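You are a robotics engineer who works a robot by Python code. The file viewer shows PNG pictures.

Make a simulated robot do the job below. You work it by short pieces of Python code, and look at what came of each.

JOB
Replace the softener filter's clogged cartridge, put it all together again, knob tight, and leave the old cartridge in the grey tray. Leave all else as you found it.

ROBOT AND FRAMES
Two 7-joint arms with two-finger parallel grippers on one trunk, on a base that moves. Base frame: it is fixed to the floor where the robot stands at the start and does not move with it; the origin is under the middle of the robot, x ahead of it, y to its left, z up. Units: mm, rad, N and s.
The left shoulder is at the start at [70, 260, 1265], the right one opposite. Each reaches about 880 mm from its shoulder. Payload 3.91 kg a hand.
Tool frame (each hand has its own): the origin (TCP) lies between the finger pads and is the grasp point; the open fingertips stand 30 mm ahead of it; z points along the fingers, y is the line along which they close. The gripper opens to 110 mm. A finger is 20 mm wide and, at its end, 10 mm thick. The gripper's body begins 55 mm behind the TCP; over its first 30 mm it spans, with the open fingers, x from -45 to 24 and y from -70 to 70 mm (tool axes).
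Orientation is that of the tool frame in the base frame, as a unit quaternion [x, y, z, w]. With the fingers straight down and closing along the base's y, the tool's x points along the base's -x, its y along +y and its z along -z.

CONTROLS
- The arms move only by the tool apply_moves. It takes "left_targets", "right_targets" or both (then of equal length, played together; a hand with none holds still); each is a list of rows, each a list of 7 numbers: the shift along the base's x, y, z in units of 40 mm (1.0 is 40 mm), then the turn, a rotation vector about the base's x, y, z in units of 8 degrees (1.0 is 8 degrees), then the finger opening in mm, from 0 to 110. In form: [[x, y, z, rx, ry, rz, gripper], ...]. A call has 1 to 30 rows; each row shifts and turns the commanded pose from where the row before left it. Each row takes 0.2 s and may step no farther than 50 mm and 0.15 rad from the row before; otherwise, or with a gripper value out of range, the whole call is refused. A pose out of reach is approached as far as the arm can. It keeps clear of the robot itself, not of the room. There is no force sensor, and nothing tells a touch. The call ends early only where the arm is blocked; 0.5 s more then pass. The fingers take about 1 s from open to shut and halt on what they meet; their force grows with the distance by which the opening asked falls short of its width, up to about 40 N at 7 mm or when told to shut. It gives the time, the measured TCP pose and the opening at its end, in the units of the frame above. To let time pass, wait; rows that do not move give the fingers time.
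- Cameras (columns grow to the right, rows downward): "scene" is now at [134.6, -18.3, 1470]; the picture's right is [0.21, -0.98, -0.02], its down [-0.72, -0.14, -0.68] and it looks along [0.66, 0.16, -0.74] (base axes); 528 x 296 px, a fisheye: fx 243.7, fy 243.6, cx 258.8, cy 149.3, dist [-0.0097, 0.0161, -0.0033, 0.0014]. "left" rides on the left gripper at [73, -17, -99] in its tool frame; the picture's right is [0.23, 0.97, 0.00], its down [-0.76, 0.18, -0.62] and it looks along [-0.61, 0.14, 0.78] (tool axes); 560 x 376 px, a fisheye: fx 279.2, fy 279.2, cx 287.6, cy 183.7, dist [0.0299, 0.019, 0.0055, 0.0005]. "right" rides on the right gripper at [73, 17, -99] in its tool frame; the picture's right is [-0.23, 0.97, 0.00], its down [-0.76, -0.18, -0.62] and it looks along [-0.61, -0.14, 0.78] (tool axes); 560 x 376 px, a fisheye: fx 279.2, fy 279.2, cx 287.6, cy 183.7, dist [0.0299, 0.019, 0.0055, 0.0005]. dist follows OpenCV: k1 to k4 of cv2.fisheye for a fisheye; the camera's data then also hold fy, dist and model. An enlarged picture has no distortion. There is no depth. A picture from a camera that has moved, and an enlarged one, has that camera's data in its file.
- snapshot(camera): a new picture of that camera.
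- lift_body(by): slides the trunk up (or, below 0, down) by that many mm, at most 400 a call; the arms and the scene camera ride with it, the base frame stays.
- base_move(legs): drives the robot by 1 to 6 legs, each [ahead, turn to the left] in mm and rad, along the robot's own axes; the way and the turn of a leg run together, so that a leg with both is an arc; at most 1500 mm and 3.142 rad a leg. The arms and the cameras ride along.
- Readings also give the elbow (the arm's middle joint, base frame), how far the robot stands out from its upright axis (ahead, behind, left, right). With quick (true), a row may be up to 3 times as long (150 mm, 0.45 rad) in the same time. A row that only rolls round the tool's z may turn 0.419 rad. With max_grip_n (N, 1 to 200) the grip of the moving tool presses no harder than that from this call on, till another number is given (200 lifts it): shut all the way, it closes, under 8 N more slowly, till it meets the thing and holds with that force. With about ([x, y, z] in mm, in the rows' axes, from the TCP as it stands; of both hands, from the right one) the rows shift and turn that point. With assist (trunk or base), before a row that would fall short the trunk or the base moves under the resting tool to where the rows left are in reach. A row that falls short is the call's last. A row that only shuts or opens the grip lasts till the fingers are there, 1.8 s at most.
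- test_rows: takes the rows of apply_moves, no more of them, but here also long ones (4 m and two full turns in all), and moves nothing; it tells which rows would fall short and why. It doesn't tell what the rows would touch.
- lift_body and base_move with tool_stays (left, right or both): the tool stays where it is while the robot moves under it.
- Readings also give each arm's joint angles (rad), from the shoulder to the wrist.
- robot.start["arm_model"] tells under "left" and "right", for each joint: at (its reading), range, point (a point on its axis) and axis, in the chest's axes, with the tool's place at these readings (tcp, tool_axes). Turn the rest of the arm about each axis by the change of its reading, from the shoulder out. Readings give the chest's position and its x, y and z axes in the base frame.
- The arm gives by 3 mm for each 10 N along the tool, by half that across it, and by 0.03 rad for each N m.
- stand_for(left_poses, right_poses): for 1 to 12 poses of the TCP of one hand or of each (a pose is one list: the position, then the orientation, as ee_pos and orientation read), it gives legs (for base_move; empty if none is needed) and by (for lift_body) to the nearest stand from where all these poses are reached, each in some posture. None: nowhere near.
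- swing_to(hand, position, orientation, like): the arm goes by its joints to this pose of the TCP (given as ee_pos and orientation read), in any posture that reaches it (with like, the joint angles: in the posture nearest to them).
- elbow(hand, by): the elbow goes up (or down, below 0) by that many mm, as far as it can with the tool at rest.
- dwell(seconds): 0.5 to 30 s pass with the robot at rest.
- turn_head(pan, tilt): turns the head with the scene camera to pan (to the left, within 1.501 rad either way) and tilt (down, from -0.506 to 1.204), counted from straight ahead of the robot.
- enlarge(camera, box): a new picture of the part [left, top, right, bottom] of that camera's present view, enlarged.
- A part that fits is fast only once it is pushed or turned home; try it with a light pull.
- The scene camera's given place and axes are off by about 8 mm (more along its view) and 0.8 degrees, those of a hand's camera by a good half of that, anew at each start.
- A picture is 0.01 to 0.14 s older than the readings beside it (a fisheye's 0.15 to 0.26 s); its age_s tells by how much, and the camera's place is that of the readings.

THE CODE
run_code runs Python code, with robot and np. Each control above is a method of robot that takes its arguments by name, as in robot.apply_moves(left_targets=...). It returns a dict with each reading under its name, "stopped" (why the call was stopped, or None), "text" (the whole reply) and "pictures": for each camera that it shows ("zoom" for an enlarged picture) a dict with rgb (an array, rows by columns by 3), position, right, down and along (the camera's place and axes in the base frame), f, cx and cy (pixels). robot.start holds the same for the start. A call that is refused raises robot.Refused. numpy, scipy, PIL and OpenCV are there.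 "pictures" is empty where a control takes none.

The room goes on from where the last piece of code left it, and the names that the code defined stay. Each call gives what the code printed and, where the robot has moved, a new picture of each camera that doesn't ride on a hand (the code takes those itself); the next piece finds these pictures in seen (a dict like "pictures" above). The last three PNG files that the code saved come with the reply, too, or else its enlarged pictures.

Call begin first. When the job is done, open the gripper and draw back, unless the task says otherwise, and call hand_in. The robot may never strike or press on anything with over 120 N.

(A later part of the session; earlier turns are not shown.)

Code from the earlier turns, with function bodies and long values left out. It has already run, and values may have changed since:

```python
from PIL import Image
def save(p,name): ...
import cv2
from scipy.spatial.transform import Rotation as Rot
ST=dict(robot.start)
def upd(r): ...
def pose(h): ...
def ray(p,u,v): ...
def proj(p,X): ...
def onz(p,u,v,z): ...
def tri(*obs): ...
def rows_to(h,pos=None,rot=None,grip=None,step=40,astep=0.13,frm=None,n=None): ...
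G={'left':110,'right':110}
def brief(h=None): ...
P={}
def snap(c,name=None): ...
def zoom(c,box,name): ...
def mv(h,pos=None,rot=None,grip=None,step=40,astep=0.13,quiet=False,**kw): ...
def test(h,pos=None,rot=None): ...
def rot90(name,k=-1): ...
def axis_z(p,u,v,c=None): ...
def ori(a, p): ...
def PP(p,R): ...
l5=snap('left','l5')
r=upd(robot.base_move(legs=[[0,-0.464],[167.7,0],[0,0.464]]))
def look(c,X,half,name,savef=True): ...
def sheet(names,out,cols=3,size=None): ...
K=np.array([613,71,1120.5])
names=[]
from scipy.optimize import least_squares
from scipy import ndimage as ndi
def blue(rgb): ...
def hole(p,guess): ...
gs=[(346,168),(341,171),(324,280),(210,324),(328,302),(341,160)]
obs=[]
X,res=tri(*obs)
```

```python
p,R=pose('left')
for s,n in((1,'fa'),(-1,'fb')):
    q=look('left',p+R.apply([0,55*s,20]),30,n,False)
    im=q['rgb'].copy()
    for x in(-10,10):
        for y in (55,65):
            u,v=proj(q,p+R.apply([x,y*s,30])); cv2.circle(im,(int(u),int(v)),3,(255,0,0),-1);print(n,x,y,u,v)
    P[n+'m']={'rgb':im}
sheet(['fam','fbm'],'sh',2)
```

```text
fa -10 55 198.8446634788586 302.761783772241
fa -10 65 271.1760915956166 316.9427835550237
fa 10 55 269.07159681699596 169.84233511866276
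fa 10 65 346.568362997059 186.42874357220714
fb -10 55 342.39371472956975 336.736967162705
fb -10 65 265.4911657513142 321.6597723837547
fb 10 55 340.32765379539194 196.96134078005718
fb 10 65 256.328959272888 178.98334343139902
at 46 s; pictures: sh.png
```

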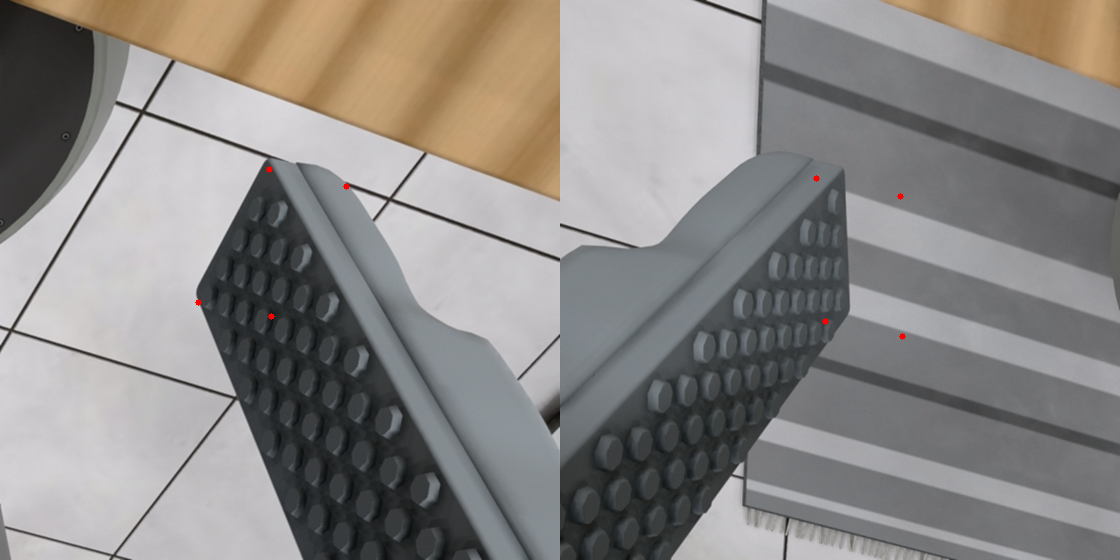

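```python
CAL={c:np.zeros(6) for c in('left','right','scene')}
def cor(p,d=None):
    d=CAL[p['cam']] if d is None else d
    M=np.c_[p['right'],p['down'],p['along']]; U,_,Vt=np.linalg.svd(M); M=U@Vt
    M2=M@Rot.from_rotvec(d[3:]).as_matrix(); q=dict(p)
    q['position']=np.array(p['position'])+M@d[:3]; q['right'],q['down'],q['along']=M2.T; return q
OBS=[(o[0],o[1],o[2],'K') for o in obs]
FOBS=[(P['fa'],269,156,(10,1)),(P['fa'],196,295,(-10,1)),(P['fb'],284,167,(10,-1)),(P['fb'],290,314,(-10,-1))]
PTS={'K':K.copy()}
def rres(p,u,v,X):
    o,d=ray(p,u,v); e=X-o; e=e-d*(e@d); return np.array([e@p['right'],e@p['down'],e@p['along']])
def BA(verbose=True):
    cams=list(CAL);ids=list(PTS)
    def unpack(x):
        return {c:x[6*i:6*i+6]*np.array([1,1,1,.01,.01,.01]) for i,c in enumerate(cams)},{k:x[20+3*i:23+3*i] for i,k in enumerate(ids)},x[18],x[19]
    def f(x,show=False):
        C,Q,w,zt=unpack(x);r=[]
        for p,u,v,k in OBS:
            e=rres(cor(p,C[p['cam']]),u,v,Q[k]); dist=np.linalg.norm(Q[k]-p['position']); r+=list(e/(0.3+dist*0.0015))
            if show:print(p['cam'],k,round(dist),e[:2])
        for p,u,v,(fx,s) in FOBS:
            tp,R=p['poses'][p['cam']]; e=rres(cor(p,C[p['cam']]),u,v,tp+R.apply([fx,s*w,zt])); r+=list(e/0.5)
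            if show:print(p['cam'],'finger',e[:2])
        for c in cams: r+=list(C[c][:3]/(4 if c!='scene' else 7))+list(C[c][3:]/(0.007 if c!='scene' else 0.012))
        r+=[(w-56)/1,(zt-30)/0.5]
        return np.array(r)
    x0=np.r_[np.concatenate([CAL[c]/np.array([1,1,1,.01,.01,.01]) for c in cams]),56,30,np.concatenate([PTS[k] for k in ids])]
    s=least_squares(f,x0); C,Q,w,zt=unpack(s.x); CAL.update(C);PTS.update(Q)
    if verbose:f(s.x,True)
    sd=np.sqrt(np.diag(np.linalg.inv(s.jac.T@s.jac)))
    print('cost',s.cost,'w',w,'zt',zt);[print(c,CAL[c][:3],np.degrees(CAL[c][3:])) for c in cams];[print(k,PTS[k],sd[20+3*i:23+3*i]) for i,k in enumerate(ids)]
BA()
```

```text
left K 264 [-0.56   0.422]
left K 188 [ 0.75 -0.09]
left K 196 [1.473 0.586]
left K 200 [ 0.944 -1.038]
left K 244 [ 0.141 -0.958]
left K 237 [0.746 1.469]
left finger [-0.563 -0.298]
left finger [-0.635 -0.421]
left finger [-0.629  0.18 ]
left finger [-0.623  0.391]
cost 19.729232748049412 w 56.217373305500665 zt 29.94956506164817
left [1.808 0.662 5.699] [-0.262  0.716  0.081]
right [0. 0. 0.] [-0.  0.  0.]
scene [ 0. -0. -0.] [ 0.  0. -0.]
K [ 623.713   59.93  1101.896] [0.376 0.386 1.603]
at 46 s; pictures: none, as the robot has not moved
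```

```python
def rel(h,d=(0,0,0),rv=(0,0,0),grip=None,n=1,hold=0,**kw):
    if grip is not None:G[h]=grip
    rows=[list(np.array(d,float)/n/40)+list(np.array(rv,float)/n/8)+[G[h]]]*n+[[0,0,0,0,0,0,G[h]]]*hold
    r=upd(robot.apply_moves(**{h+'_targets':rows},**kw))
    if r['stopped']:print('STOPPED',r['stopped'])
    return r
p0,R0=pose('left');c=np.zeros(3);off=[]
for d in [(0,0,0),(10,0,0),(-10,0,0),(-10,0,0),(10,0,0),(0,10,0),(0,-10,0),(0,-10,0),(0,10,0),(0,0,10),(0,0,-10),(0,0,-10),(0,0,10),(1,0,0),(1,0,0),(1,0,0),(-3,0,0)]:
    rel('left',d);c+=d;p,R=pose('left');q=look('left',PTS['K'],35,'t',False)
    hh,_=hole(q,proj(cor(q),PTS['K'])+[0,10])
    print(d,p-p0-c,np.degrees((R*R0.inv()).as_rotvec()),'knob',onz(cor(q),*hh,PTS['K'][2]),ST['robot x, y, heading'],ST['t'])
```

```text
(0, 0, 0) [-0.1 -0.1  0. ] [0. 0. 0.] knob [ 624.637   60.498 1101.896] [154.5, -76.9, -0.008] 46.3
(10, 0, 0) [-0.8  1.4 -1.4] [0. 0. 0.] knob [ 623.197   61.199 1101.896] [154.5, -76.9, -0.008] 47.1
(-10, 0, 0) [-3.   0.5 -1. ] [-0.    -0.115  0.   ] knob [ 622.705   61.521 1101.896] [154.5, -76.9, -0.008] 47.8
(-10, 0, 0) [-2.1  0.4 -0.1] [-0.115 -0.114  0.   ] knob [ 623.745   61.297 1101.896] [154.4, -76.9, -0.008] 48.5
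(10, 0, 0) [-1.7  0.1 -0.7] [0. 0. 0.] knob [ 623.982   60.864 1101.896] [154.5, -76.9, -0.008] 49.4
(0, 10, 0) [-1.3  0.4 -0.2] [-0.115  0.     0.   ] knob [ 624.198   53.782 1101.896] [154.5, -76.9, -0.008] 50.2
(0, -10, 0) [-2.8 -0.3  1. ] [0. 0. 0.] knob [ 624.801   59.333 1101.896] [154.5, -76.9, -0.008] 50.9
(0, -10, 0) [-3.1 -1.7 -0.7] [0. 0. 0.] knob [ 625.627   61.957 1101.896] [154.5, -76.9, -0.008] 51.6
(0, 10, 0) [-1.3 -0.1  1.8] [-0.115  0.     0.   ] knob [ 625.136   60.368 1101.896] [154.5, -76.9, -0.008] 52.5
(0, 0, 10) [-2.4 -0.6  0.6] [0. 0. 0.] knob [ 624.316   59.897 1101.896] [154.5, -76.9, -0.008] 53.1
(0, 0, -10) [-1.8  0.8  0.6] [0. 0. 0.] knob [ 625.037   60.539 1101.896] [154.5, -76.9, -0.008] 53.7
(0, 0, -10) [-2.5  0.1  0. ] [0. 0. 0.] knob [ 624.491   61.5   1101.896] [154.5, -76.9, -0.008] 54.4
(0, 0, 10) [-2.5 -0.5  0.8] [0. 0. 0.] knob [ 623.53    60.477 1101.896] [154.5, -76.9, -0.008] 55.1
(1, 0, 0) [-3.1 -0.5  0.6] [0. 0. 0.] knob [ 623.54    61.096 1101.896] [154.5, -76.9, -0.008] 55.6
(1, 0, 0) [-2.4  0.1 -0.1] [0. 0. 0.] knob [ 625.406   61.128 1101.896] [154.5, -76.9, -0.008] 56.0
(1, 0, 0) [-3.  -0.7  0.7] [0. 0. 0.] knob [ 623.77    60.173 1101.896] [154.5, -76.9, -0.008] 57.4
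(-3, 0, 0) [-2.7 -1.1 -1.1] [-0.115  0.     0.   ] knob [ 623.384   60.896 1101.896] [154.5, -76.9, -0.008] 58.0
at 58 s; pictures: scene, 139_zoom.png, 142_zoom.png, 145_zoom.png
```

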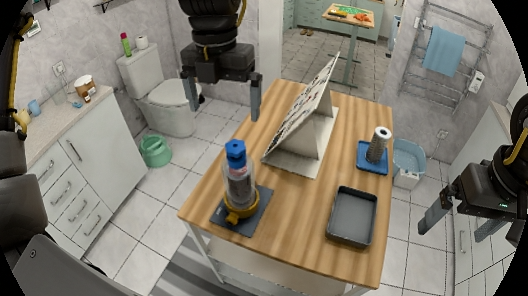

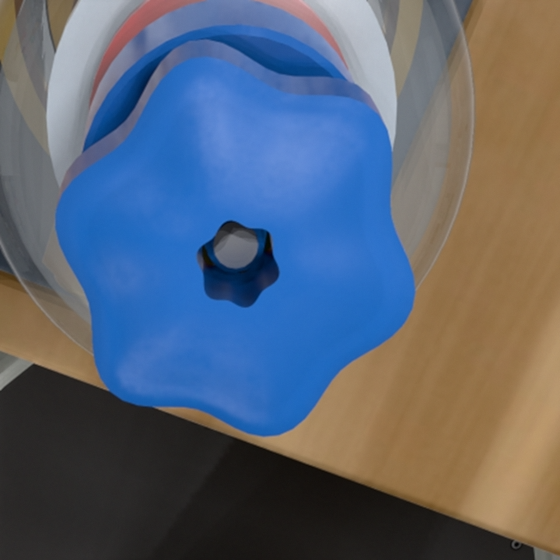

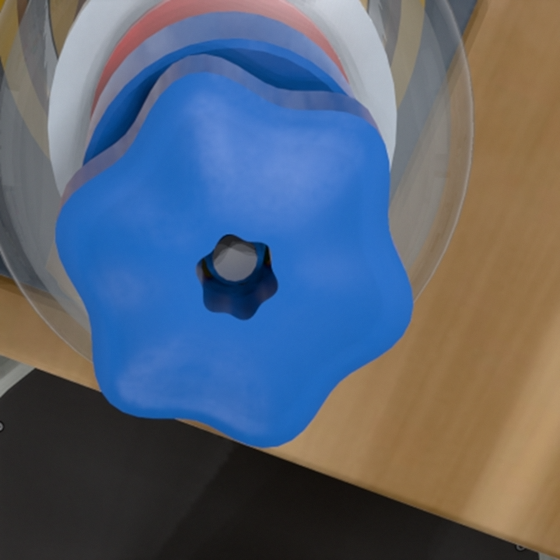

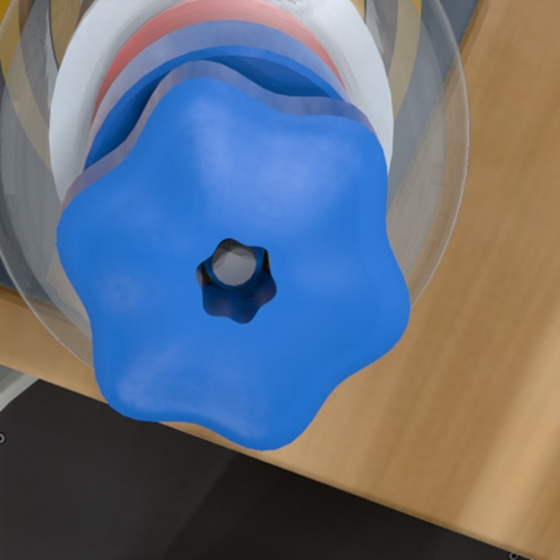

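```python
CMD={'left':[p0+c+np.array([-2.2,0,0]),R0],'right':list(pose('right'))}
RES={'left':[],'right':[]}
def resid(h):
    p,R=pose(h); return np.r_[p-CMD[h][0],np.degrees((R*CMD[h][1].inv()).as_rotvec())]
def play(h,rows,quiet=False,**kw):
    for i in range(0,len(rows),30):
        rr=rows[i:i+30]
        r=upd(robot.apply_moves(**{h+'_targets':[list(map(float,x)) for x in rr]},**kw))
        for x in rr:
            CMD[h][0]=CMD[h][0]+40*np.array(x[:3]); CMD[h][1]=Rot.from_rotvec(np.radians(8*np.array(x[3:6])))*CMD[h][1]
        extra=[l for l in r['text'].split('\n') if 'reach' in l or 'short' in l or 'block' in l]
        if r['stopped'] or extra:
            print('STOPPED',r['stopped'],extra,'resid',resid(h)); CMD[h]=list(pose(h)); RES[h]=[]; brief(h); r['bad']=True; return r
    RES[h].append(resid(h))
    if not quiet: print(h,'cmd',CMD[h][0],'res',resid(h).round(1),'g',ST[h+'_grip_width'],'q',np.round(ST[h+'_joint angles'],2),'t',ST['t'])
    r['bad']=False
    return r
def go(h,pos=None,rot=None,grip=None,step=35,astep=0.12,hold=1,quiet=False,**kw):
    rows=rows_to(h,pos,rot,grip,step,astep,frm=CMD[h])
    if grip is not None:G[h]=grip
    rows+= [[0,0,0,0,0,0,G[h]]]*hold
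    return play(h,rows,quiet,**kw)
def by(h,d=(0,0,0),yaw=0,**kw):
    return go(h,CMD[h][0]+np.array(d,float),Rot.from_euler('z',yaw,degrees=True)*CMD[h][1],**kw)
def grip(h,w,**kw):
    G[h]=w; return play(h,[[0,0,0,0,0,0,w]]*2,**kw)
def resync(h,last=99):
    m=np.mean(RES[h][-last:],0); print('resync',h,m.round(2),np.std(RES[h][-last:],0).round(2),len(RES[h][-last:]))
    CMD[h][0]=CMD[h][0]+m[:3]; CMD[h][1]=Rot.from_rotvec(np.radians(m[3:]))*CMD[h][1]; RES[h]=[]
def tst(h,pos=None,rot=None):
    r=robot.test_rows(**{h+'_targets':[list(map(float,x)) for x in rows_to(h,pos,rot,frm=CMD[h],n=20)]}); print(r['text']); return r
go('left',[590,200,1250],ori(0,90))
go('right',[560,-330,1230],ori(180,90))
go('right',[560,-330,1230],ori(90,90))
tst('right',[600,-130,1180],ori(75,30))
```

```text
left cmd [ 590.  200. 1250.] res [ 4.1 -0.5 -0.1 -0.2  0.2 -0.1] g 109.8 q [ 2.6   0.68 -2.27  2.03 -1.24  0.7  -0.37] t 59.3
STOPPED None ['right hand out of reach, approached as far as the arm can: row 2 (row 2: joint 5, 7 at its end (1 is at the shoulder); short by 33.0 mm and 0.0 rad)'] resid [-58.8   -12.    -19.9    -0.229   0.115  -1.031]
right [ 501.2 -342.  1210.1] z [-0.002 -0.004 -1.   ] y [ 0.018  1.    -0.004] g 110.0 q [2.3, 0.667, -1.613, 2.417, -1.422, 0.691, -2.92] el [453.8, -551.5, 1475.4]
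right cmd [ 560. -330. 1230.] res [-1.9  0.4 -1.8 -0.1  0.1  0.2] g 110.0 q [ 2.48  0.54 -1.98  2.16 -1.24  0.69 -1.58] t 64.6
every row is in reach
at 65 s; pictures: scene
```

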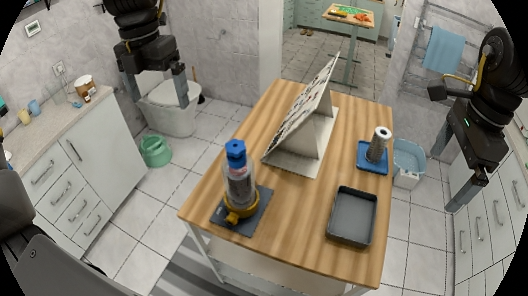

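```python
go('left',[560,320,1250])
K=PTS['K'].copy();names=[]
for i,(pp,a,pt) in enumerate([([590,-130,1200],75,35),([600,-30,1180],70,50),([623,60,1190],60,90),([623,60,1190],-20,90),([610,40,1260],20,80),([530,0,1190],30,40)]):
    r=go('right',pp,ori(a,pt),hold=3)
    if r['bad']:break
    look('right',K,35,f'rk{i}',False);names.append(f'rk{i}')
sheet(names,'sh',3)
p,R=pose('right')
for s,n in((1,'ga'),(-1,'gb')): q=look('right',p+R.apply([0,55*s,20]),30,n,False)
look('scene',K,40,'sk',False)
sheet(['ga','gb','sk'],'sh2',3)
```

```text
left cmd [ 560.  320. 1250.] res [-0.9 -2.4  0.3 -0.1 -0.1 -0.2] g 109.8 q [ 2.77  0.91 -2.46  2.01 -1.44  0.65 -0.73] t 66.0
right cmd [ 590. -130. 1200.] res [-0.7  0.6 -0.4 -0.  -0.1 -0.4] g 110.0 q [ 1.98  0.63 -1.76  2.3  -0.53 -0.11 -1.14] t 68.9
right cmd [ 600.  -30. 1180.] res [-1.1 -0.2 -2.5 -0.   0.1 -0.2] g 110.0 q [ 2.08  0.19 -1.79  2.05 -0.71 -0.06 -0.83] t 70.2
STOPPED None ["right hand out of reach, approached as far as the arm can: row 5 (row 5: the arm would meet the robot's body; short by 6.0 mm and 0.052 rad)"] resid [ -7.9   -18.7    -4.2     8.299  -3.819   2.081]
right [ 615.1   41.3 1185.8] z [ 0.064  0.145 -0.987] y [ 0.884 -0.467 -0.012] g 110.0 q [2.239, -0.318, -1.895, 1.358, -1.019, 0.642, -0.85] el [500.5, -196.2, 1475.1]
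at 72 s; pictures: scene, sh.png, sh2.png
```

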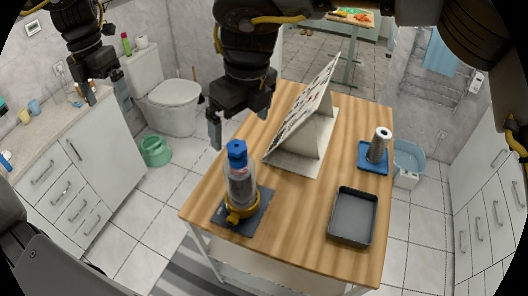

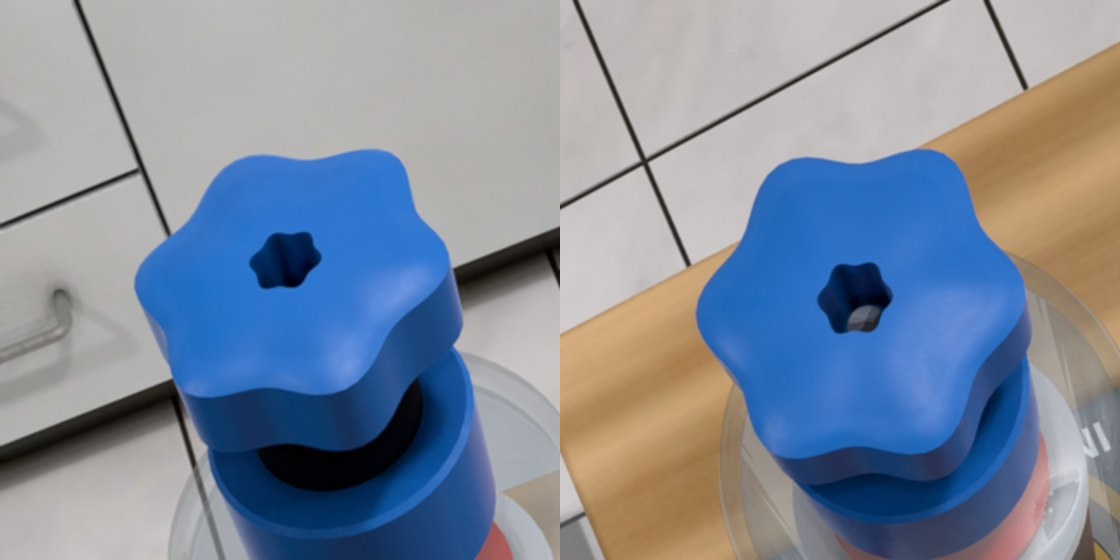

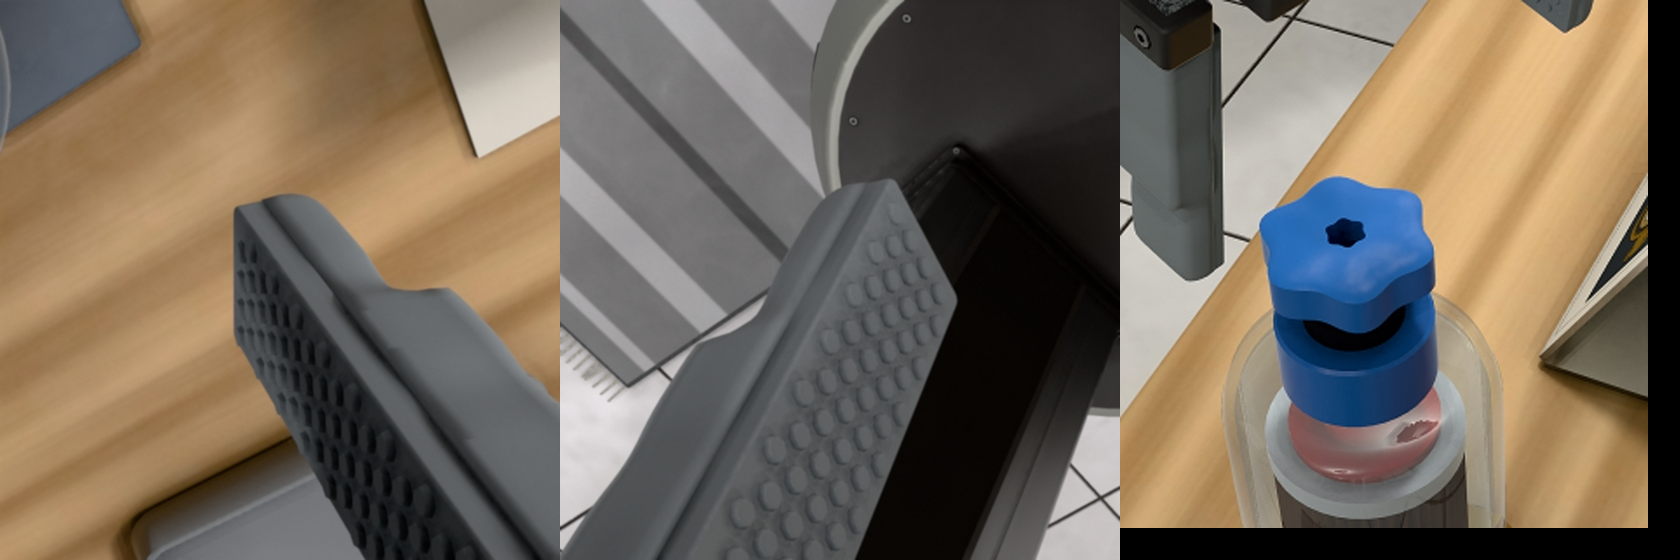

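```python
OBS+=[(P['rk0'],285.5,260,'K'),(P['rk1'],295,297.5,'K'),(P['sk'],225,233,'K')]
FOBS+=[(P['ga'],234,206,(10,1)),(P['ga'],234,337,(-10,1)),(P['gb'],333,178,(10,-1)),(P['gb'],398,301,(-10,-1))]
look('right',K,35,'rk2',False);names=['rk2']
for i,(pp,a,pt) in enumerate([([590,10,1190],0,65),([540,0,1150],30,30),([500,-60,1200],40,30),([600,-60,1130],80,20)]):
    r=go('right',pp,ori(a,pt),hold=3)
    if r['bad']:break
    look('right',K,35,f'rk{i+3}',False);names.append(f'rk{i+3}')
go('right',[590,-180,1160],ori(80,20))
for i,(pp,a,pt) in enumerate([([600,160,1160],-70,40),([560,100,1170],-30,50),([623,60,1170],-60,90)]):
    r=go('left',pp,ori(a,pt),hold=3)
    if r['bad']:break
    look('left',K,35,f'k{i+6}',False);names.append(f'k{i+6}')
sheet(names,'sh',4)
```

```text
right cmd [ 590.   10. 1190.] res [ 3.3 -0.8 -0.3  0.   0.2  0.4] g 110.0 q [ 2.22 -0.33 -1.67  1.62 -1.41  0.2   0.37] t 74.4
STOPPED None ["right hand out of reach, approached as far as the arm can: row 5 (row 5: the arm would meet the robot's body; short by 3.0 mm and 0.035 rad)"] resid [18.8    3.1   15.    -3.206 11.734 -9.937]
right [ 558.8    3.1 1165. ] z [ 0.691  0.274 -0.668] y [ 0.339 -0.94  -0.036] g 110.0 q [2.206, -0.34, -1.681, 2.128, -1.429, -0.365, 0.627] el [502.7, -184.3, 1469.5]
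right cmd [ 590. -180. 1160.] res [ 3.  -1.   0.2 -0.  -0.5 -0. ] g 110.0 q [ 1.67  0.9  -1.76  2.3  -0.25  0.   -1.61] t 78.6
left cmd [ 600.  160. 1160.] res [ 1.1 -0.9 -0.7  0.1 -0.3  0.3] g 109.8 q [ 2.15  1.29 -2.08  2.25 -0.61  0.32 -1.63] t 82.5
STOPPED None ['left hand out of reach, approached as far as the arm can: row 4 (row 4: joint 3, 4 at its end (1 is at the shoulder); short by 12.0 mm and 0.122 rad)'] resid [ 20.5    27.9    -3.9    -3.932  -3.206 -20.136]
left [ 580.5  127.9 1166.1] z [ 0.443 -0.55  -0.708] y [-0.768 -0.64   0.016] g 109.8 q [2.583, 1.037, -2.588, 2.494, -0.419, -0.101, -1.127] el [357.0, 500.1, 1424.8]
at 85 s; pictures: scene, sh.png
```

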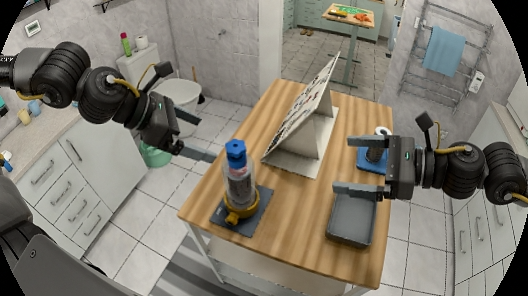

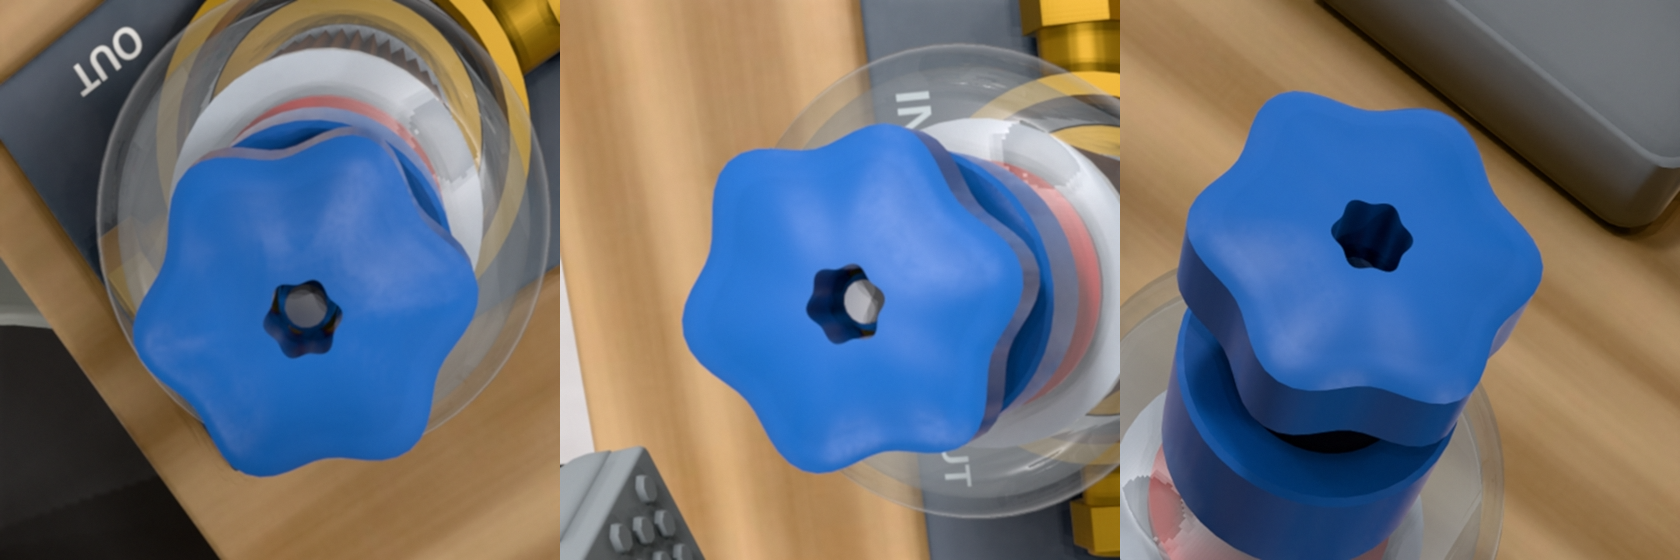

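```python
man=[(346.5,169),(342,171),(324.5,280),(210.5,324.5),(329,302),(341.5,161)]
OBS=[(P[f'k{i}'],*man[i],'K') for i in range(6)]+OBS[6:]
OBS+=[(P['rk2'],303,319,'K'),(P['rk3'],286,303.5,'K'),(P['k6'],252,235.5,'K')]
BA()
look('left',K,35,'k7',False);look('right',K,45,'rk4',False)
sheet(['k7','rk4'],'sh',2)
print(proj(cor(P['k7']),PTS['K']),proj(cor(P['rk4']),PTS['K']))
```

```text
left K 258 [-0.791 -0.066]
left K 182 [0.573 0.123]
left K 190 [1.459 1.507]
left K 194 [1.319 0.053]
left K 238 [ 0.365 -0.966]
left K 231 [0.2   0.725]
right K 314 [0.238 0.776]
right K 217 [-0.439 -0.899]
scene K 520 [0.132 0.05 ]
right K 192 [-1.13  -0.694]
right K 214 [2.1   0.568]
left K 217 [0.349 0.199]
left finger [-0.59  -0.706]
left finger [-0.809 -0.5  ]
left finger [-0.579 -0.244]
left finger [-0.568  0.258]
right finger [ 0.133 -0.051]
right finger [0.002 0.444]
right finger [-0.368 -0.288]
right finger [-0.2    0.265]
cost 37.77504752648233 w 54.98610718686831 zt 29.78843639254874
left [2.439 0.322 8.464] [-0.356  0.493 -0.006]
right [-4.36  -0.7   -4.546] [-0.287  0.419  0.071]
scene [5.538 2.095 0.483] [-0.183  0.487 -0.01 ]
K [ 623.504   60.936 1108.272] [0.251 0.273 0.654]
[249.914 247.418] [285.264 268.08 ]
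at 85 s; pictures: sh.png
```

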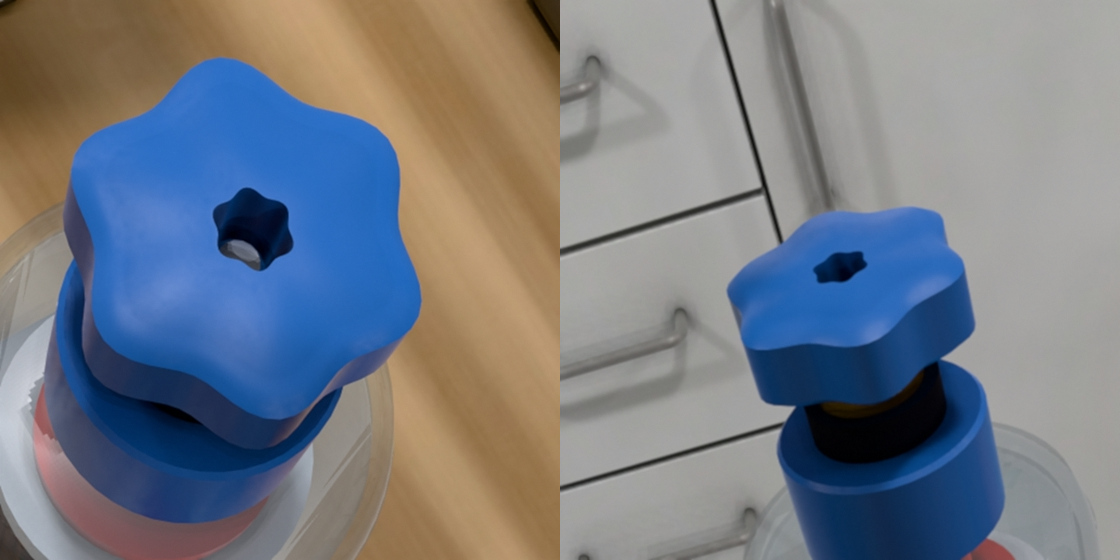

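```python
OBS+=[(P['k7'],253.5,229,'K'),(P['rk4'],280,266.5,'K')]
BA(False)
K=PTS['K'].copy()
go('left',[600,130,1230],ori(-45,70))
go('left',[K[0],K[1],1200],ori(-20,90),hold=3)
go('right',[600,-170,1075],ori(80,8),hold=3)
a=look('right',[K[0],K[1],1060],60,'a');b=look('right',[K[0],K[1],920],90,'b');save(a['full'],'f.png')
```

```text
cost 42.508124655209656 w 55.02488481161815 zt 29.55955736021262
left [2.383 0.37  8.234] [-0.444  0.516  0.01 ]
right [-4.684 -0.271 -4.892] [-0.192  0.516  0.121]
scene [5.576 1.795 0.483] [-0.157  0.489 -0.007]
K [ 623.57    60.827 1109.005] [0.234 0.267 0.594]
left cmd [ 600.  130. 1230.] res [ 0.4  1.3  1.  -0.2  0.3 -0.1] g 109.8 q [ 2.64  0.74 -2.31  2.24 -0.83  0.41 -0.84] t 87.0
left cmd [ 623.57    60.827 1200.   ] res [ 2.3  3.1  1.3 -0.2  0.  -0. ] g 109.8 q [ 2.42  0.37 -2.19  1.97 -0.99  0.62 -0.37] t 89.1
right cmd [ 600. -170. 1075.] res [ 2.2 -0.9 -0.1 -0.  -0.5 -0. ] g 110.0 q [ 1.3   0.88 -1.79  2.16  0.06  0.08 -1.98] t 90.4
at 90 s; pictures: scene, a.png, b.png, f.png
```

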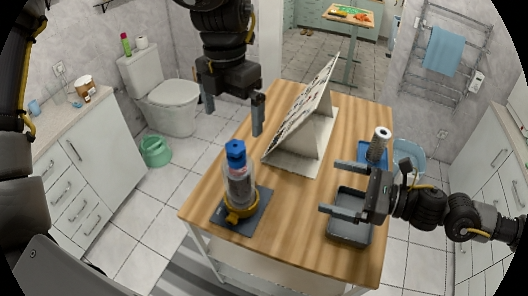

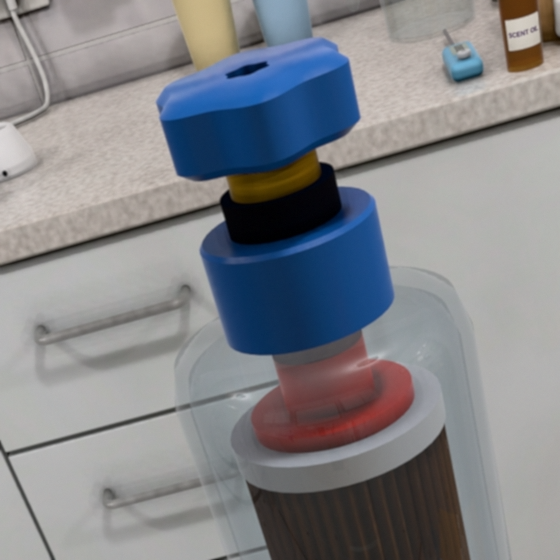

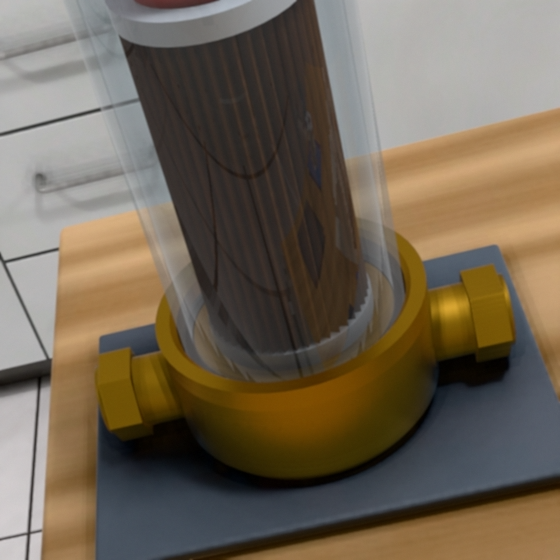

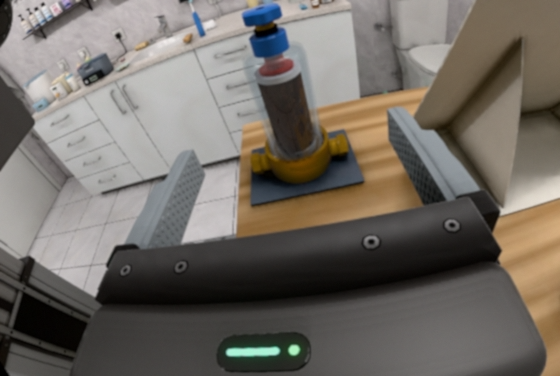

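```python
def projN(p,X):
    d=X-p['position']; x,y,z=d@p['right'],d@p['down'],d@p['along']
    if p.get('model')=='fisheye':
        r=np.hypot(x,y)+1e-9;t=np.arctan2(r,z);k=p['dist'];td=t*(1+k[0]*t**2+k[1]*t**4+k[2]*t**6+k[3]*t**8)
        return p['cx']+p['f']*td*x/r,p['cy']+p['fy']*td*y/r
    return p['cx']+p['f']*x/z,p['cy']+p['f']*y/z
def rectv(p,c,z0,z1,hw,sc=None,tick=10,gain=1.0):
    q=cor(p); sc=sc or 640/(z1-z0)
    v=np.array([c[0],c[1],0])-q['position']; v[2]=0; v/=np.linalg.norm(v); rt=np.array([v[1],-v[0],0])
    W=int(2*hw*sc);H=int((z1-z0)*sc); s,z=np.meshgrid(np.arange(W)/sc-hw,z1-np.arange(H)/sc)
    X=np.array([c[0],c[1],0])+s[...,None]*rt+z[...,None]*np.array([0,0,1.])
    u,w=projN(q,X); im=cv2.remap(q['rgb'],u.astype('f'),w.astype('f'),cv2.INTER_CUBIC)
    if gain!=1: im=(255*(im/255.)**(1/gain)).astype('uint8')
    for zz in range(int(np.ceil(z0/tick)*tick),int(z1)+1,tick):
        y=int((z1-zz)*sc); cv2.line(im,(0,y),(12,y),(255,0,0),1);cv2.line(im,(W-12,y),(W,y),(255,0,0),1);cv2.putText(im,str(zz),(14,y+4),0,0.4,(255,0,0),1)
        cv2.line(im,(int(hw*sc),y-3),(int(hw*sc),y+3),(0,255,0),1);cv2.line(im,(int(hw*sc)-3,y),(int(hw*sc)+3,y),(0,255,0),1)
    for ss in range(-int(hw//10*10),int(hw)+1,10):
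        x=int((ss+hw)*sc); cv2.line(im,(x,H-10),(x,H),(255,0,0),1);cv2.putText(im,str(ss),(x-8,H-14),0,0.4,(255,0,0),1)
    print(p['cam'],'rectv sc',round(sc,3),'centre px',round(hw*sc,1),'right dir',rt[:2],'elev',round(np.degrees(np.arctan2(q['position'][2]-(z0+z1)/2,np.linalg.norm(q['position'][:2]-np.array(c[:2])))),1))
    return im
def recth(p,c,z,hw,sc=None,gain=1.0,tick=10):
    # up = +x, left = +y
    q=cor(p); sc=sc or 300/hw; N=int(2*hw*sc); a,b=np.meshgrid(np.arange(N)/sc-hw,np.arange(N)/sc-hw)
    X=np.stack([c[0]-b,c[1]-a,np.full_like(a,z)],-1);u,w=projN(q,X); im=cv2.remap(q['rgb'],u.astype('f'),w.astype('f'),cv2.INTER_CUBIC)
    if gain!=1: im=(255*(im/255.)**(1/gain)).astype('uint8')
    n=int(hw//tick)
    for i in range(-n,n+1):
        t=int((i*tick+hw)*sc);m=int(hw*sc)
        cv2.line(im,(t,m-3),(t,m+3),(0,255,0),1);cv2.line(im,(m-3,t),(m+3,t),(0,255,0),1)
    print(p['cam'],'recth sc',round(sc,3),'centre px',round(hw*sc,1))
    return im
sheet([rectv(a,K,1010,1120,45,6),rectv(b,K,850,1015,70,4)],'sh',2)
s=look('scene',[K[0],K[1],875],110,'s')
```

```text
right rectv sc 6 centre px 270 right dir [ 0.997 -0.079] elev 17.4
right rectv sc 4 centre px 280 right dir [ 0.997 -0.079] elev 35.8
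at 90 s; pictures: sh.png, s.png
```

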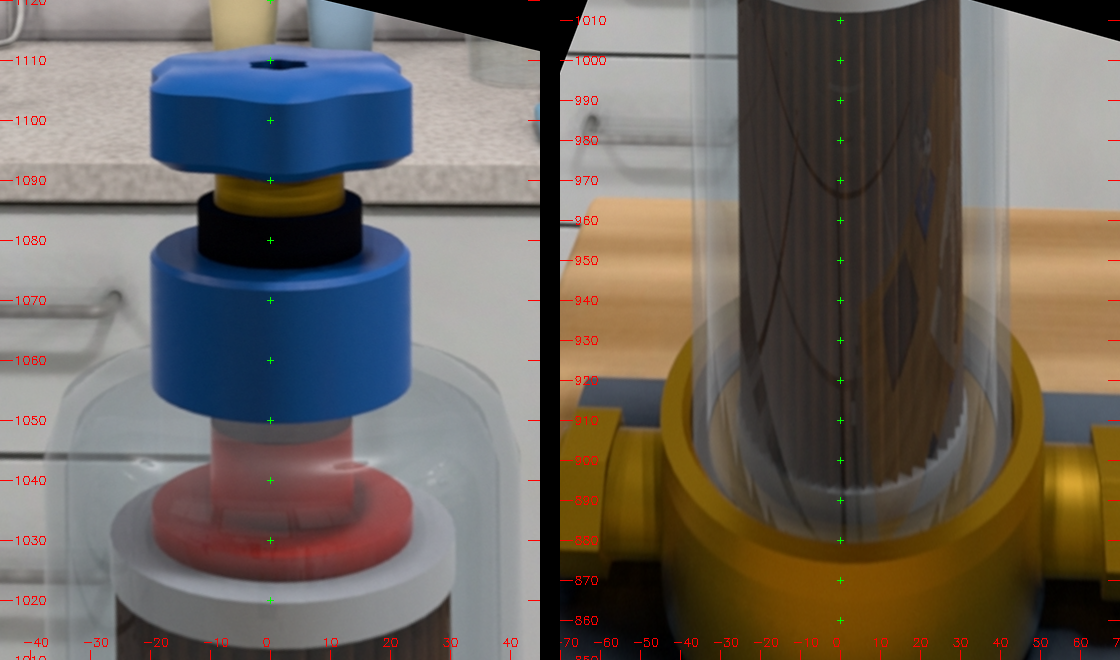

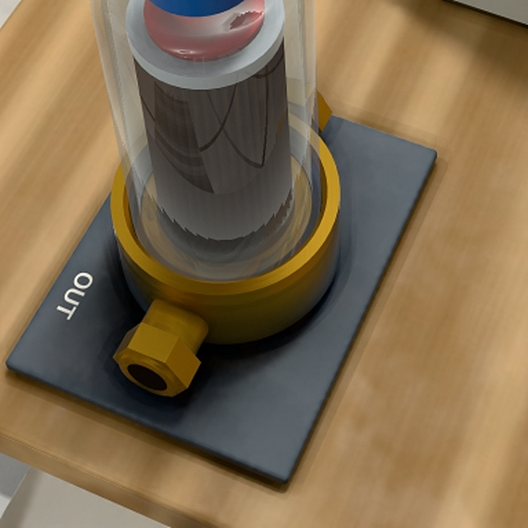

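```python
print('plate',tri((cor(s),436,152),(cor(b),560,393)) if False else '')
def knobfit(p,z,show=False):
    # outline of the knob's top hole, plus lobe phase
    q=cor(p); g=proj(q,[K[0],K[1],z]); return q,g
RES['left']=[]
ims=[]
for i,a_ in enumerate([-20,-80,-140,-80,-20,40,100,150,80,0]):
    go('left',[K[0],K[1],1160],ori(a_,90),hold=3,astep=0.3)
    if i in(1,2,4,5,6,7):
        q=look('left',K,32,f'm{i}',False); q['cmd']=[CMD['left'][0].copy(),CMD['left'][1]]; ims.append(recth(q,K,K[2],28,8))
sheet(ims,'sh',3)
```

```text
plate 
left cmd [ 623.57    60.827 1160.   ] res [ 0.9  1.8  0.1 -0.2  0.  -0. ] g 109.8 q [ 2.34  0.37 -2.2   2.01 -0.96  0.52 -0.34] t 92.1
left cmd [ 623.57    60.827 1160.   ] res [ 0.5  1.6 -0.2  0.1  0.2  0.3] g 109.8 q [ 2.37  0.35 -2.25  2.01 -0.91  0.53 -1.37] t 93.6
left recth sc 8 centre px 224
left cmd [ 623.57    60.827 1160.   ] res [ 0.1  1.5 -0.3 -0.1  0.2  0.2] g 109.8 q [ 2.36  0.36 -2.23  2.01 -0.92  0.52 -2.42] t 95.2
left recth sc 8 centre px 224
left cmd [ 623.57    60.827 1160.   ] res [ 0.5  0.7 -0.7  0.1  0.1  0.3] g 109.8 q [ 2.29  0.39 -2.11  2.   -1.05  0.51 -1.39] t 96.6
left cmd [ 623.57    60.827 1160.   ] res [ 0.5  1.  -0.2  0.1 -0.4  0.2] g 109.8 q [ 2.25  0.42 -2.04  2.   -1.13  0.48 -0.36] t 98.1
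left recth sc 8 centre px 224
left cmd [ 623.57    60.827 1160.   ] res [ 1.8  1.3 -0.4  0.2 -0.4  0.2] g 109.8 q [ 2.19  0.44 -1.94  1.99 -1.23  0.47  0.68] t 99.6
left recth sc 8 centre px 224
left cmd [ 623.57    60.827 1160.   ] res [ 2.   0.9 -0.9  0.2  0.   0.3] g 109.8 q [ 2.18  0.44 -1.94  1.99 -1.23  0.47  1.72] t 101.3
left recth sc 8 centre px 224
left cmd [ 623.57    60.827 1160.   ] res [ 0.   2.5 -0.1  0.4  0.1  0.1] g 109.8 q [ 2.18  0.44 -1.93  1.98 -1.25  0.47  2.58] t 102.6
left recth sc 8 centre px 224
left cmd [ 623.57    60.827 1160.   ] res [ 1.8  0.7  0.1  0.2  0.1 -0.3] g 109.8 q [ 2.24  0.41 -2.03  1.99 -1.14  0.49  1.38] t 104.3
left cmd [ 623.57    60.827 1160.   ] res [ 1.2  1.5  0.2 -0.   0.   0.2] g 109.8 q [ 2.31  0.38 -2.14  2.   -1.03  0.51  0.01] t 106.3
at 106 s; pictures: scene, sh.png
```

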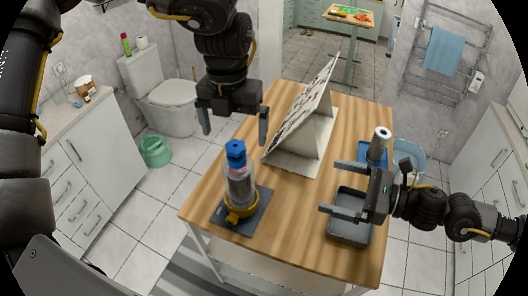

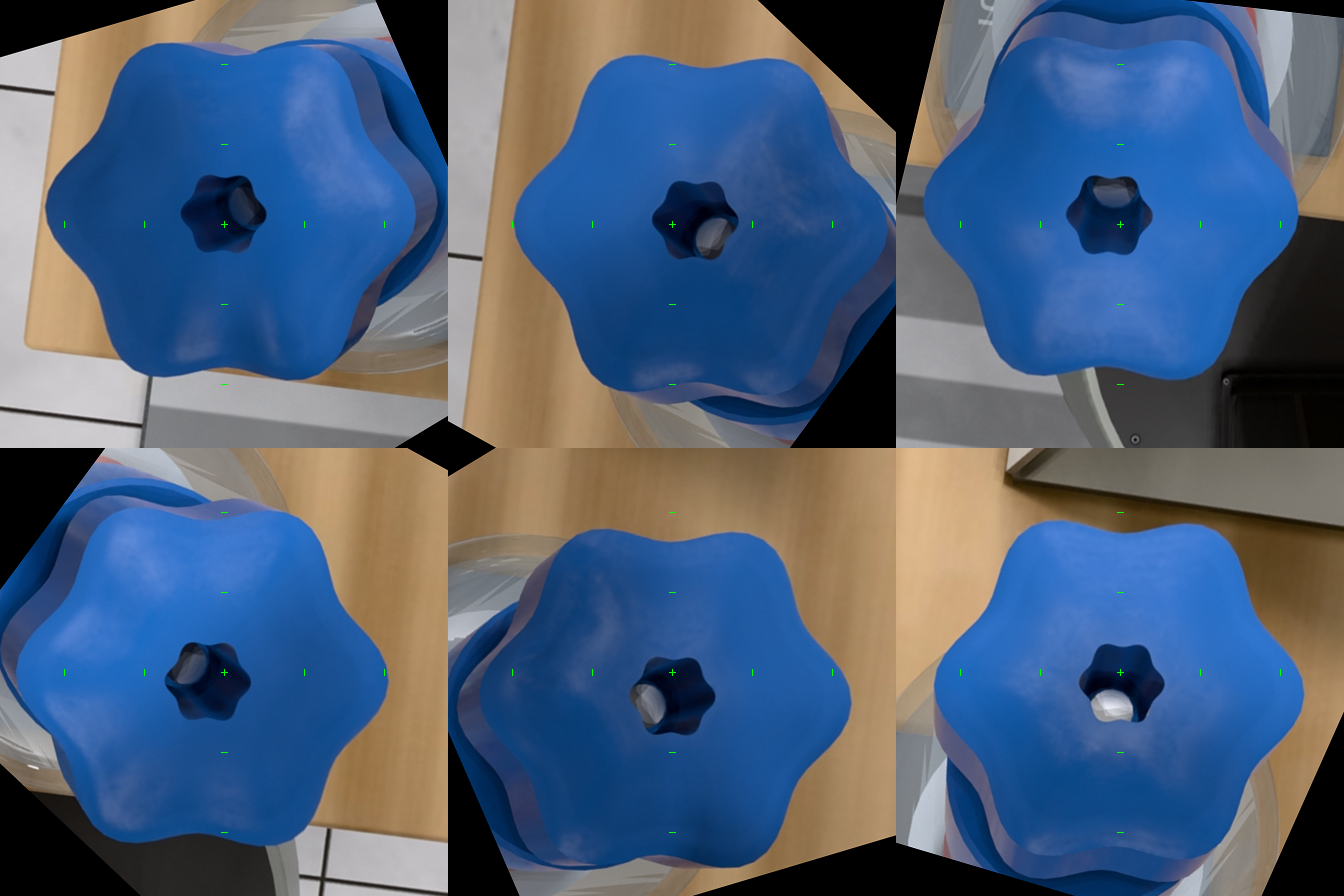

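```python
hp={1:(223.5,213.5),2:(247,220),4:(213,215.5),5:(207.5,233.5),6:(225,248),7:(226,235.5)}
for i,(a_,b_) in hp.items():
    q=P[f'm{i}'];X=np.array([K[0]-(b_/8-28),K[1]-(a_/8-28),K[2]]); u,v=proj(cor(q),X); OBS.append((q,u,v,'K'))
    tp,R=q['poses']['left']; print(i,'knob in tool',R.inv().apply(X-tp))
BA()
```

```text
1 knob in tool [ 1.717 -0.708 50.79 ]
2 knob in tool [ 2.335 -3.628 50.699]
4 knob in tool [ 0.082 -0.407 50.798]
5 knob in tool [-2.173 -2.691 50.573]
6 knob in tool [-0.223 -5.14  50.093]
7 knob in tool [-0.361 -3.334 50.879]
left K 258 [-0.597 -0.284]
left K 182 [ 0.147 -0.248]
left K 190 [0.758 1.263]
left K 194 [ 0.424 -0.405]
left K 238 [ 0.082 -1.144]
left K 231 [0.185 0.449]
right K 313 [-0.117  0.685]
right K 217 [-0.584 -0.96 ]
scene K 520 [0.134 0.051]
right K 192 [-1.137 -0.643]
right K 214 [2.127 0.509]
left K 217 [ 0.258 -0.476]
left K 205 [-0.563  1.379]
right K 348 [0.53  0.055]
left K 168 [ 0.722 -0.244]
left K 168 [1.443 0.925]
left K 170 [0.92 0.39]
left K 168 [1.319 0.463]
left K 168 [1.755 0.379]
left K 167 [-0.343  0.393]
left finger [-1.24  -1.171]
left finger [-1.472 -0.726]
left finger [-1.319 -0.522]
left finger [-1.251  0.02 ]
right finger [ 0.105 -0.105]
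right finger [-0.025  0.501]
right finger [-0.348 -0.321]
right finger [-0.136  0.357]
cost 69.08101871396303 w 54.56529821356638 zt 29.390879151712102
left [4.693 1.123 9.458] [-0.199 -0.03  -0.084]
right [-4.624 -0.478 -3.781] [-0.235  0.507  0.102]
scene [5.64  2.159 0.491] [-0.189  0.495 -0.01 ]
K [ 623.334   60.672 1108.339] [0.165 0.173 0.483]
at 106 s; pictures: none, as the robot has not moved
```

```python
resync('left')
grip('left',0)
ims=[]
for a_ in(-95,85,-5):
    go('left',[K[0],K[1],1152],ori(a_,90),hold=3,astep=0.3)
    q=look('right',[K[0],K[1],1115],35,'t',False); ims.append(rectv(q,K,1095,1145,28,10))
q=look('left',[K[0],K[1],1115],35,'t2',False)
tp,R=pose('left');im=q['rgb'].copy()
for x in(-10,10):
    for y in(-10,0,10):
        u,v=proj(cor(q),tp+R.apply([x,y,30]));cv2.circle(im,(int(u),int(v)),3,(255,0,0),-1)
sheet(ims+[im],'sh',2)
```

```text
resync left [ 0.96  1.32 -0.24  0.08  0.    0.16] [0.7  0.53 0.34 0.16 0.21 0.18] 10
left cmd [ 624.53   62.15 1159.76] res [0.3 0.6 0.6 0.  0.1 0.1] g 0.0 q [ 2.31  0.38 -2.14  2.   -1.03  0.51  0.  ] t 107.9
left cmd [ 623.57    60.827 1152.   ] res [ 1.1 -0.6 -1.8 -0.1  0.4  0.2] g 0.0 q [ 2.35  0.35 -2.24  2.01 -0.91  0.51 -1.62] t 110.0
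right rectv sc 10 centre px 280 right dir [ 0.997 -0.078] elev 8.1
STOPPED None ['left hand out of reach, approached as far as the arm can: row 6 (row 6: joint 3, 7 at its end (1 is at the shoulder); short by 2.0 mm and 0.175 rad)'] resid [ 0.33  -0.927  0.5    0.165 -0.37  92.594]
left [ 623.9   59.9 1152.5] z [ 0.002  0.006 -1.   ] y [0.042 0.999 0.006] g 0.0 q [2.531, 0.155, -2.601, 2.044, -0.471, 0.548, -3.054] el [459.6, 222.7, 1559.0]
right rectv sc 10 centre px 280 right dir [ 0.997 -0.076] elev 8.1
left cmd [ 623.57    60.827 1152.   ] res [ 0.6 -1.1 -0.   0.4 -0.5 -0.5] g 0.0 q [ 2.24  0.4  -2.06  2.01 -1.11  0.47 -0.09] t 114.9
right rectv sc 10 centre px 280 right dir [ 0.997 -0.081] elev 8.1
at 115 s; pictures: scene, sh.png
```

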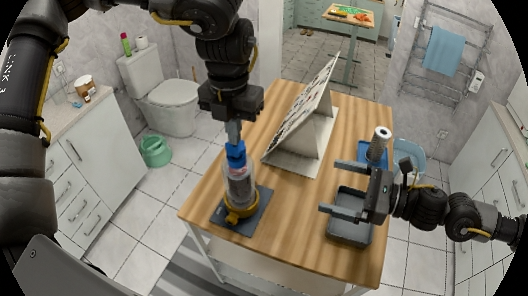

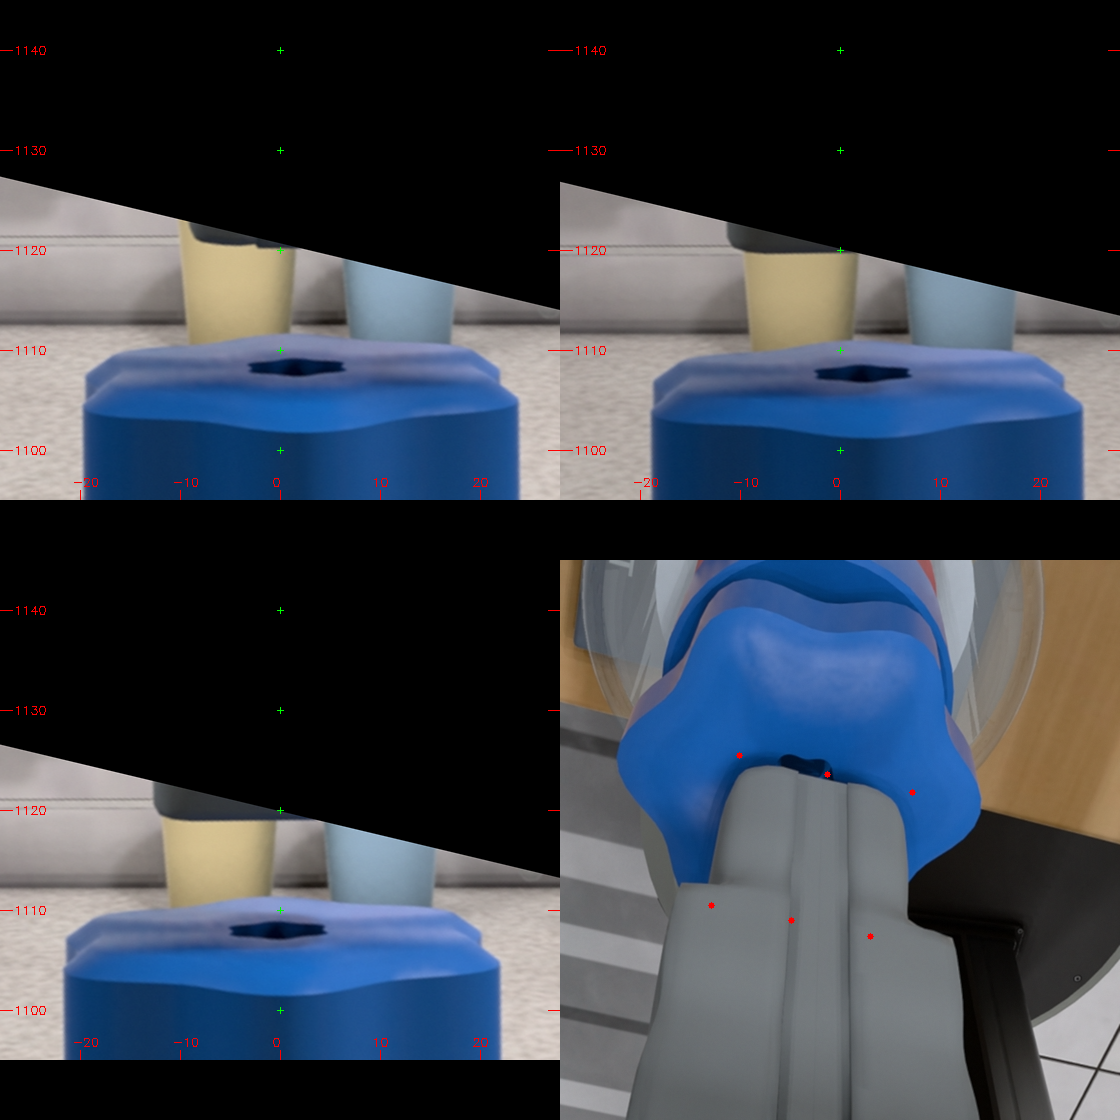

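```python
def yaw_of(h): 
    x=CMD[h][1].as_matrix()[:,0]; return np.degrees(np.arctan2(x[1],x[0]))
def roll(h,deg,dz=0,per=20,hold=2,**kw):
    n=max(1,int(np.ceil(abs(deg)/per)))
    return play(h,[[0,0,dz/n/40,0,0,deg/n/8,G[h]]]*n+[[0,0,0,0,0,0,G[h]]]*hold,**kw)
OBSPOS=[600,-150,1100];OBSROT=ori(80,-12)
tst('right',OBSPOS,OBSROT)
go('right',OBSPOS,OBSROT,hold=4)
FRZ={}
def freeze(q,key):
    # reuse one camera pose for an observer at rest
    if key not in FRZ: FRZ[key]={k:q[k] for k in('position','right','down','along')}
    q.update(FRZ[key]); return q
ims=[]
for d in(-90,90,90,-90):
    roll('left',d,hold=4)
    q=freeze(look('right',[K[0],K[1],1120],35,'t',False),'o1'); ims.append(rectv(q,K,1095,1145,28,10))
sheet(ims,'sh',2)
```

```text
every row is in reach
right cmd [ 600. -150. 1100.] res [-0.3 -1.8 -0.1 -0.1 -0.4 -0.5] g 110.0 q [ 1.09  0.81 -1.71  2.09  0.36  0.24 -2.09] t 116.4
left cmd [ 623.57    60.827 1152.   ] res [-0.1 -0.  -1.1  0.1 -0.2 -0.7] g 0.0 q [ 2.31  0.37 -2.18  2.02 -0.98  0.49 -1.64] t 118.3
right rectv sc 10 centre px 280 right dir [ 0.995 -0.099] elev 6.2
left cmd [ 623.57    60.827 1152.   ] res [-2.3 -0.3  0.2  0.2 -0.  -0.6] g 0.0 q [ 2.24  0.41 -2.05  2.01 -1.12  0.47 -0.09] t 120.2
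right rectv sc 10 centre px 280 right dir [ 0.995 -0.099] elev 6.2
left cmd [ 623.57    60.827 1152.   ] res [-2.4  0.9 -1.4  0.2  0.3 -0.4] g 0.0 q [ 2.16  0.44 -1.93  2.   -1.24  0.45  1.46] t 122.1
right rectv sc 10 centre px 280 right dir [ 0.995 -0.099] elev 6.2
left cmd [ 623.57    60.827 1152.   ] res [-0.3  1.2  1.7  0.6 -0.  -0.4] g 0.0 q [ 2.24  0.4  -2.06  2.01 -1.12  0.47 -0.09] t 124.0
right rectv sc 10 centre px 280 right dir [ 0.995 -0.099] elev 6.2
at 124 s; pictures: scene, sh.png
```

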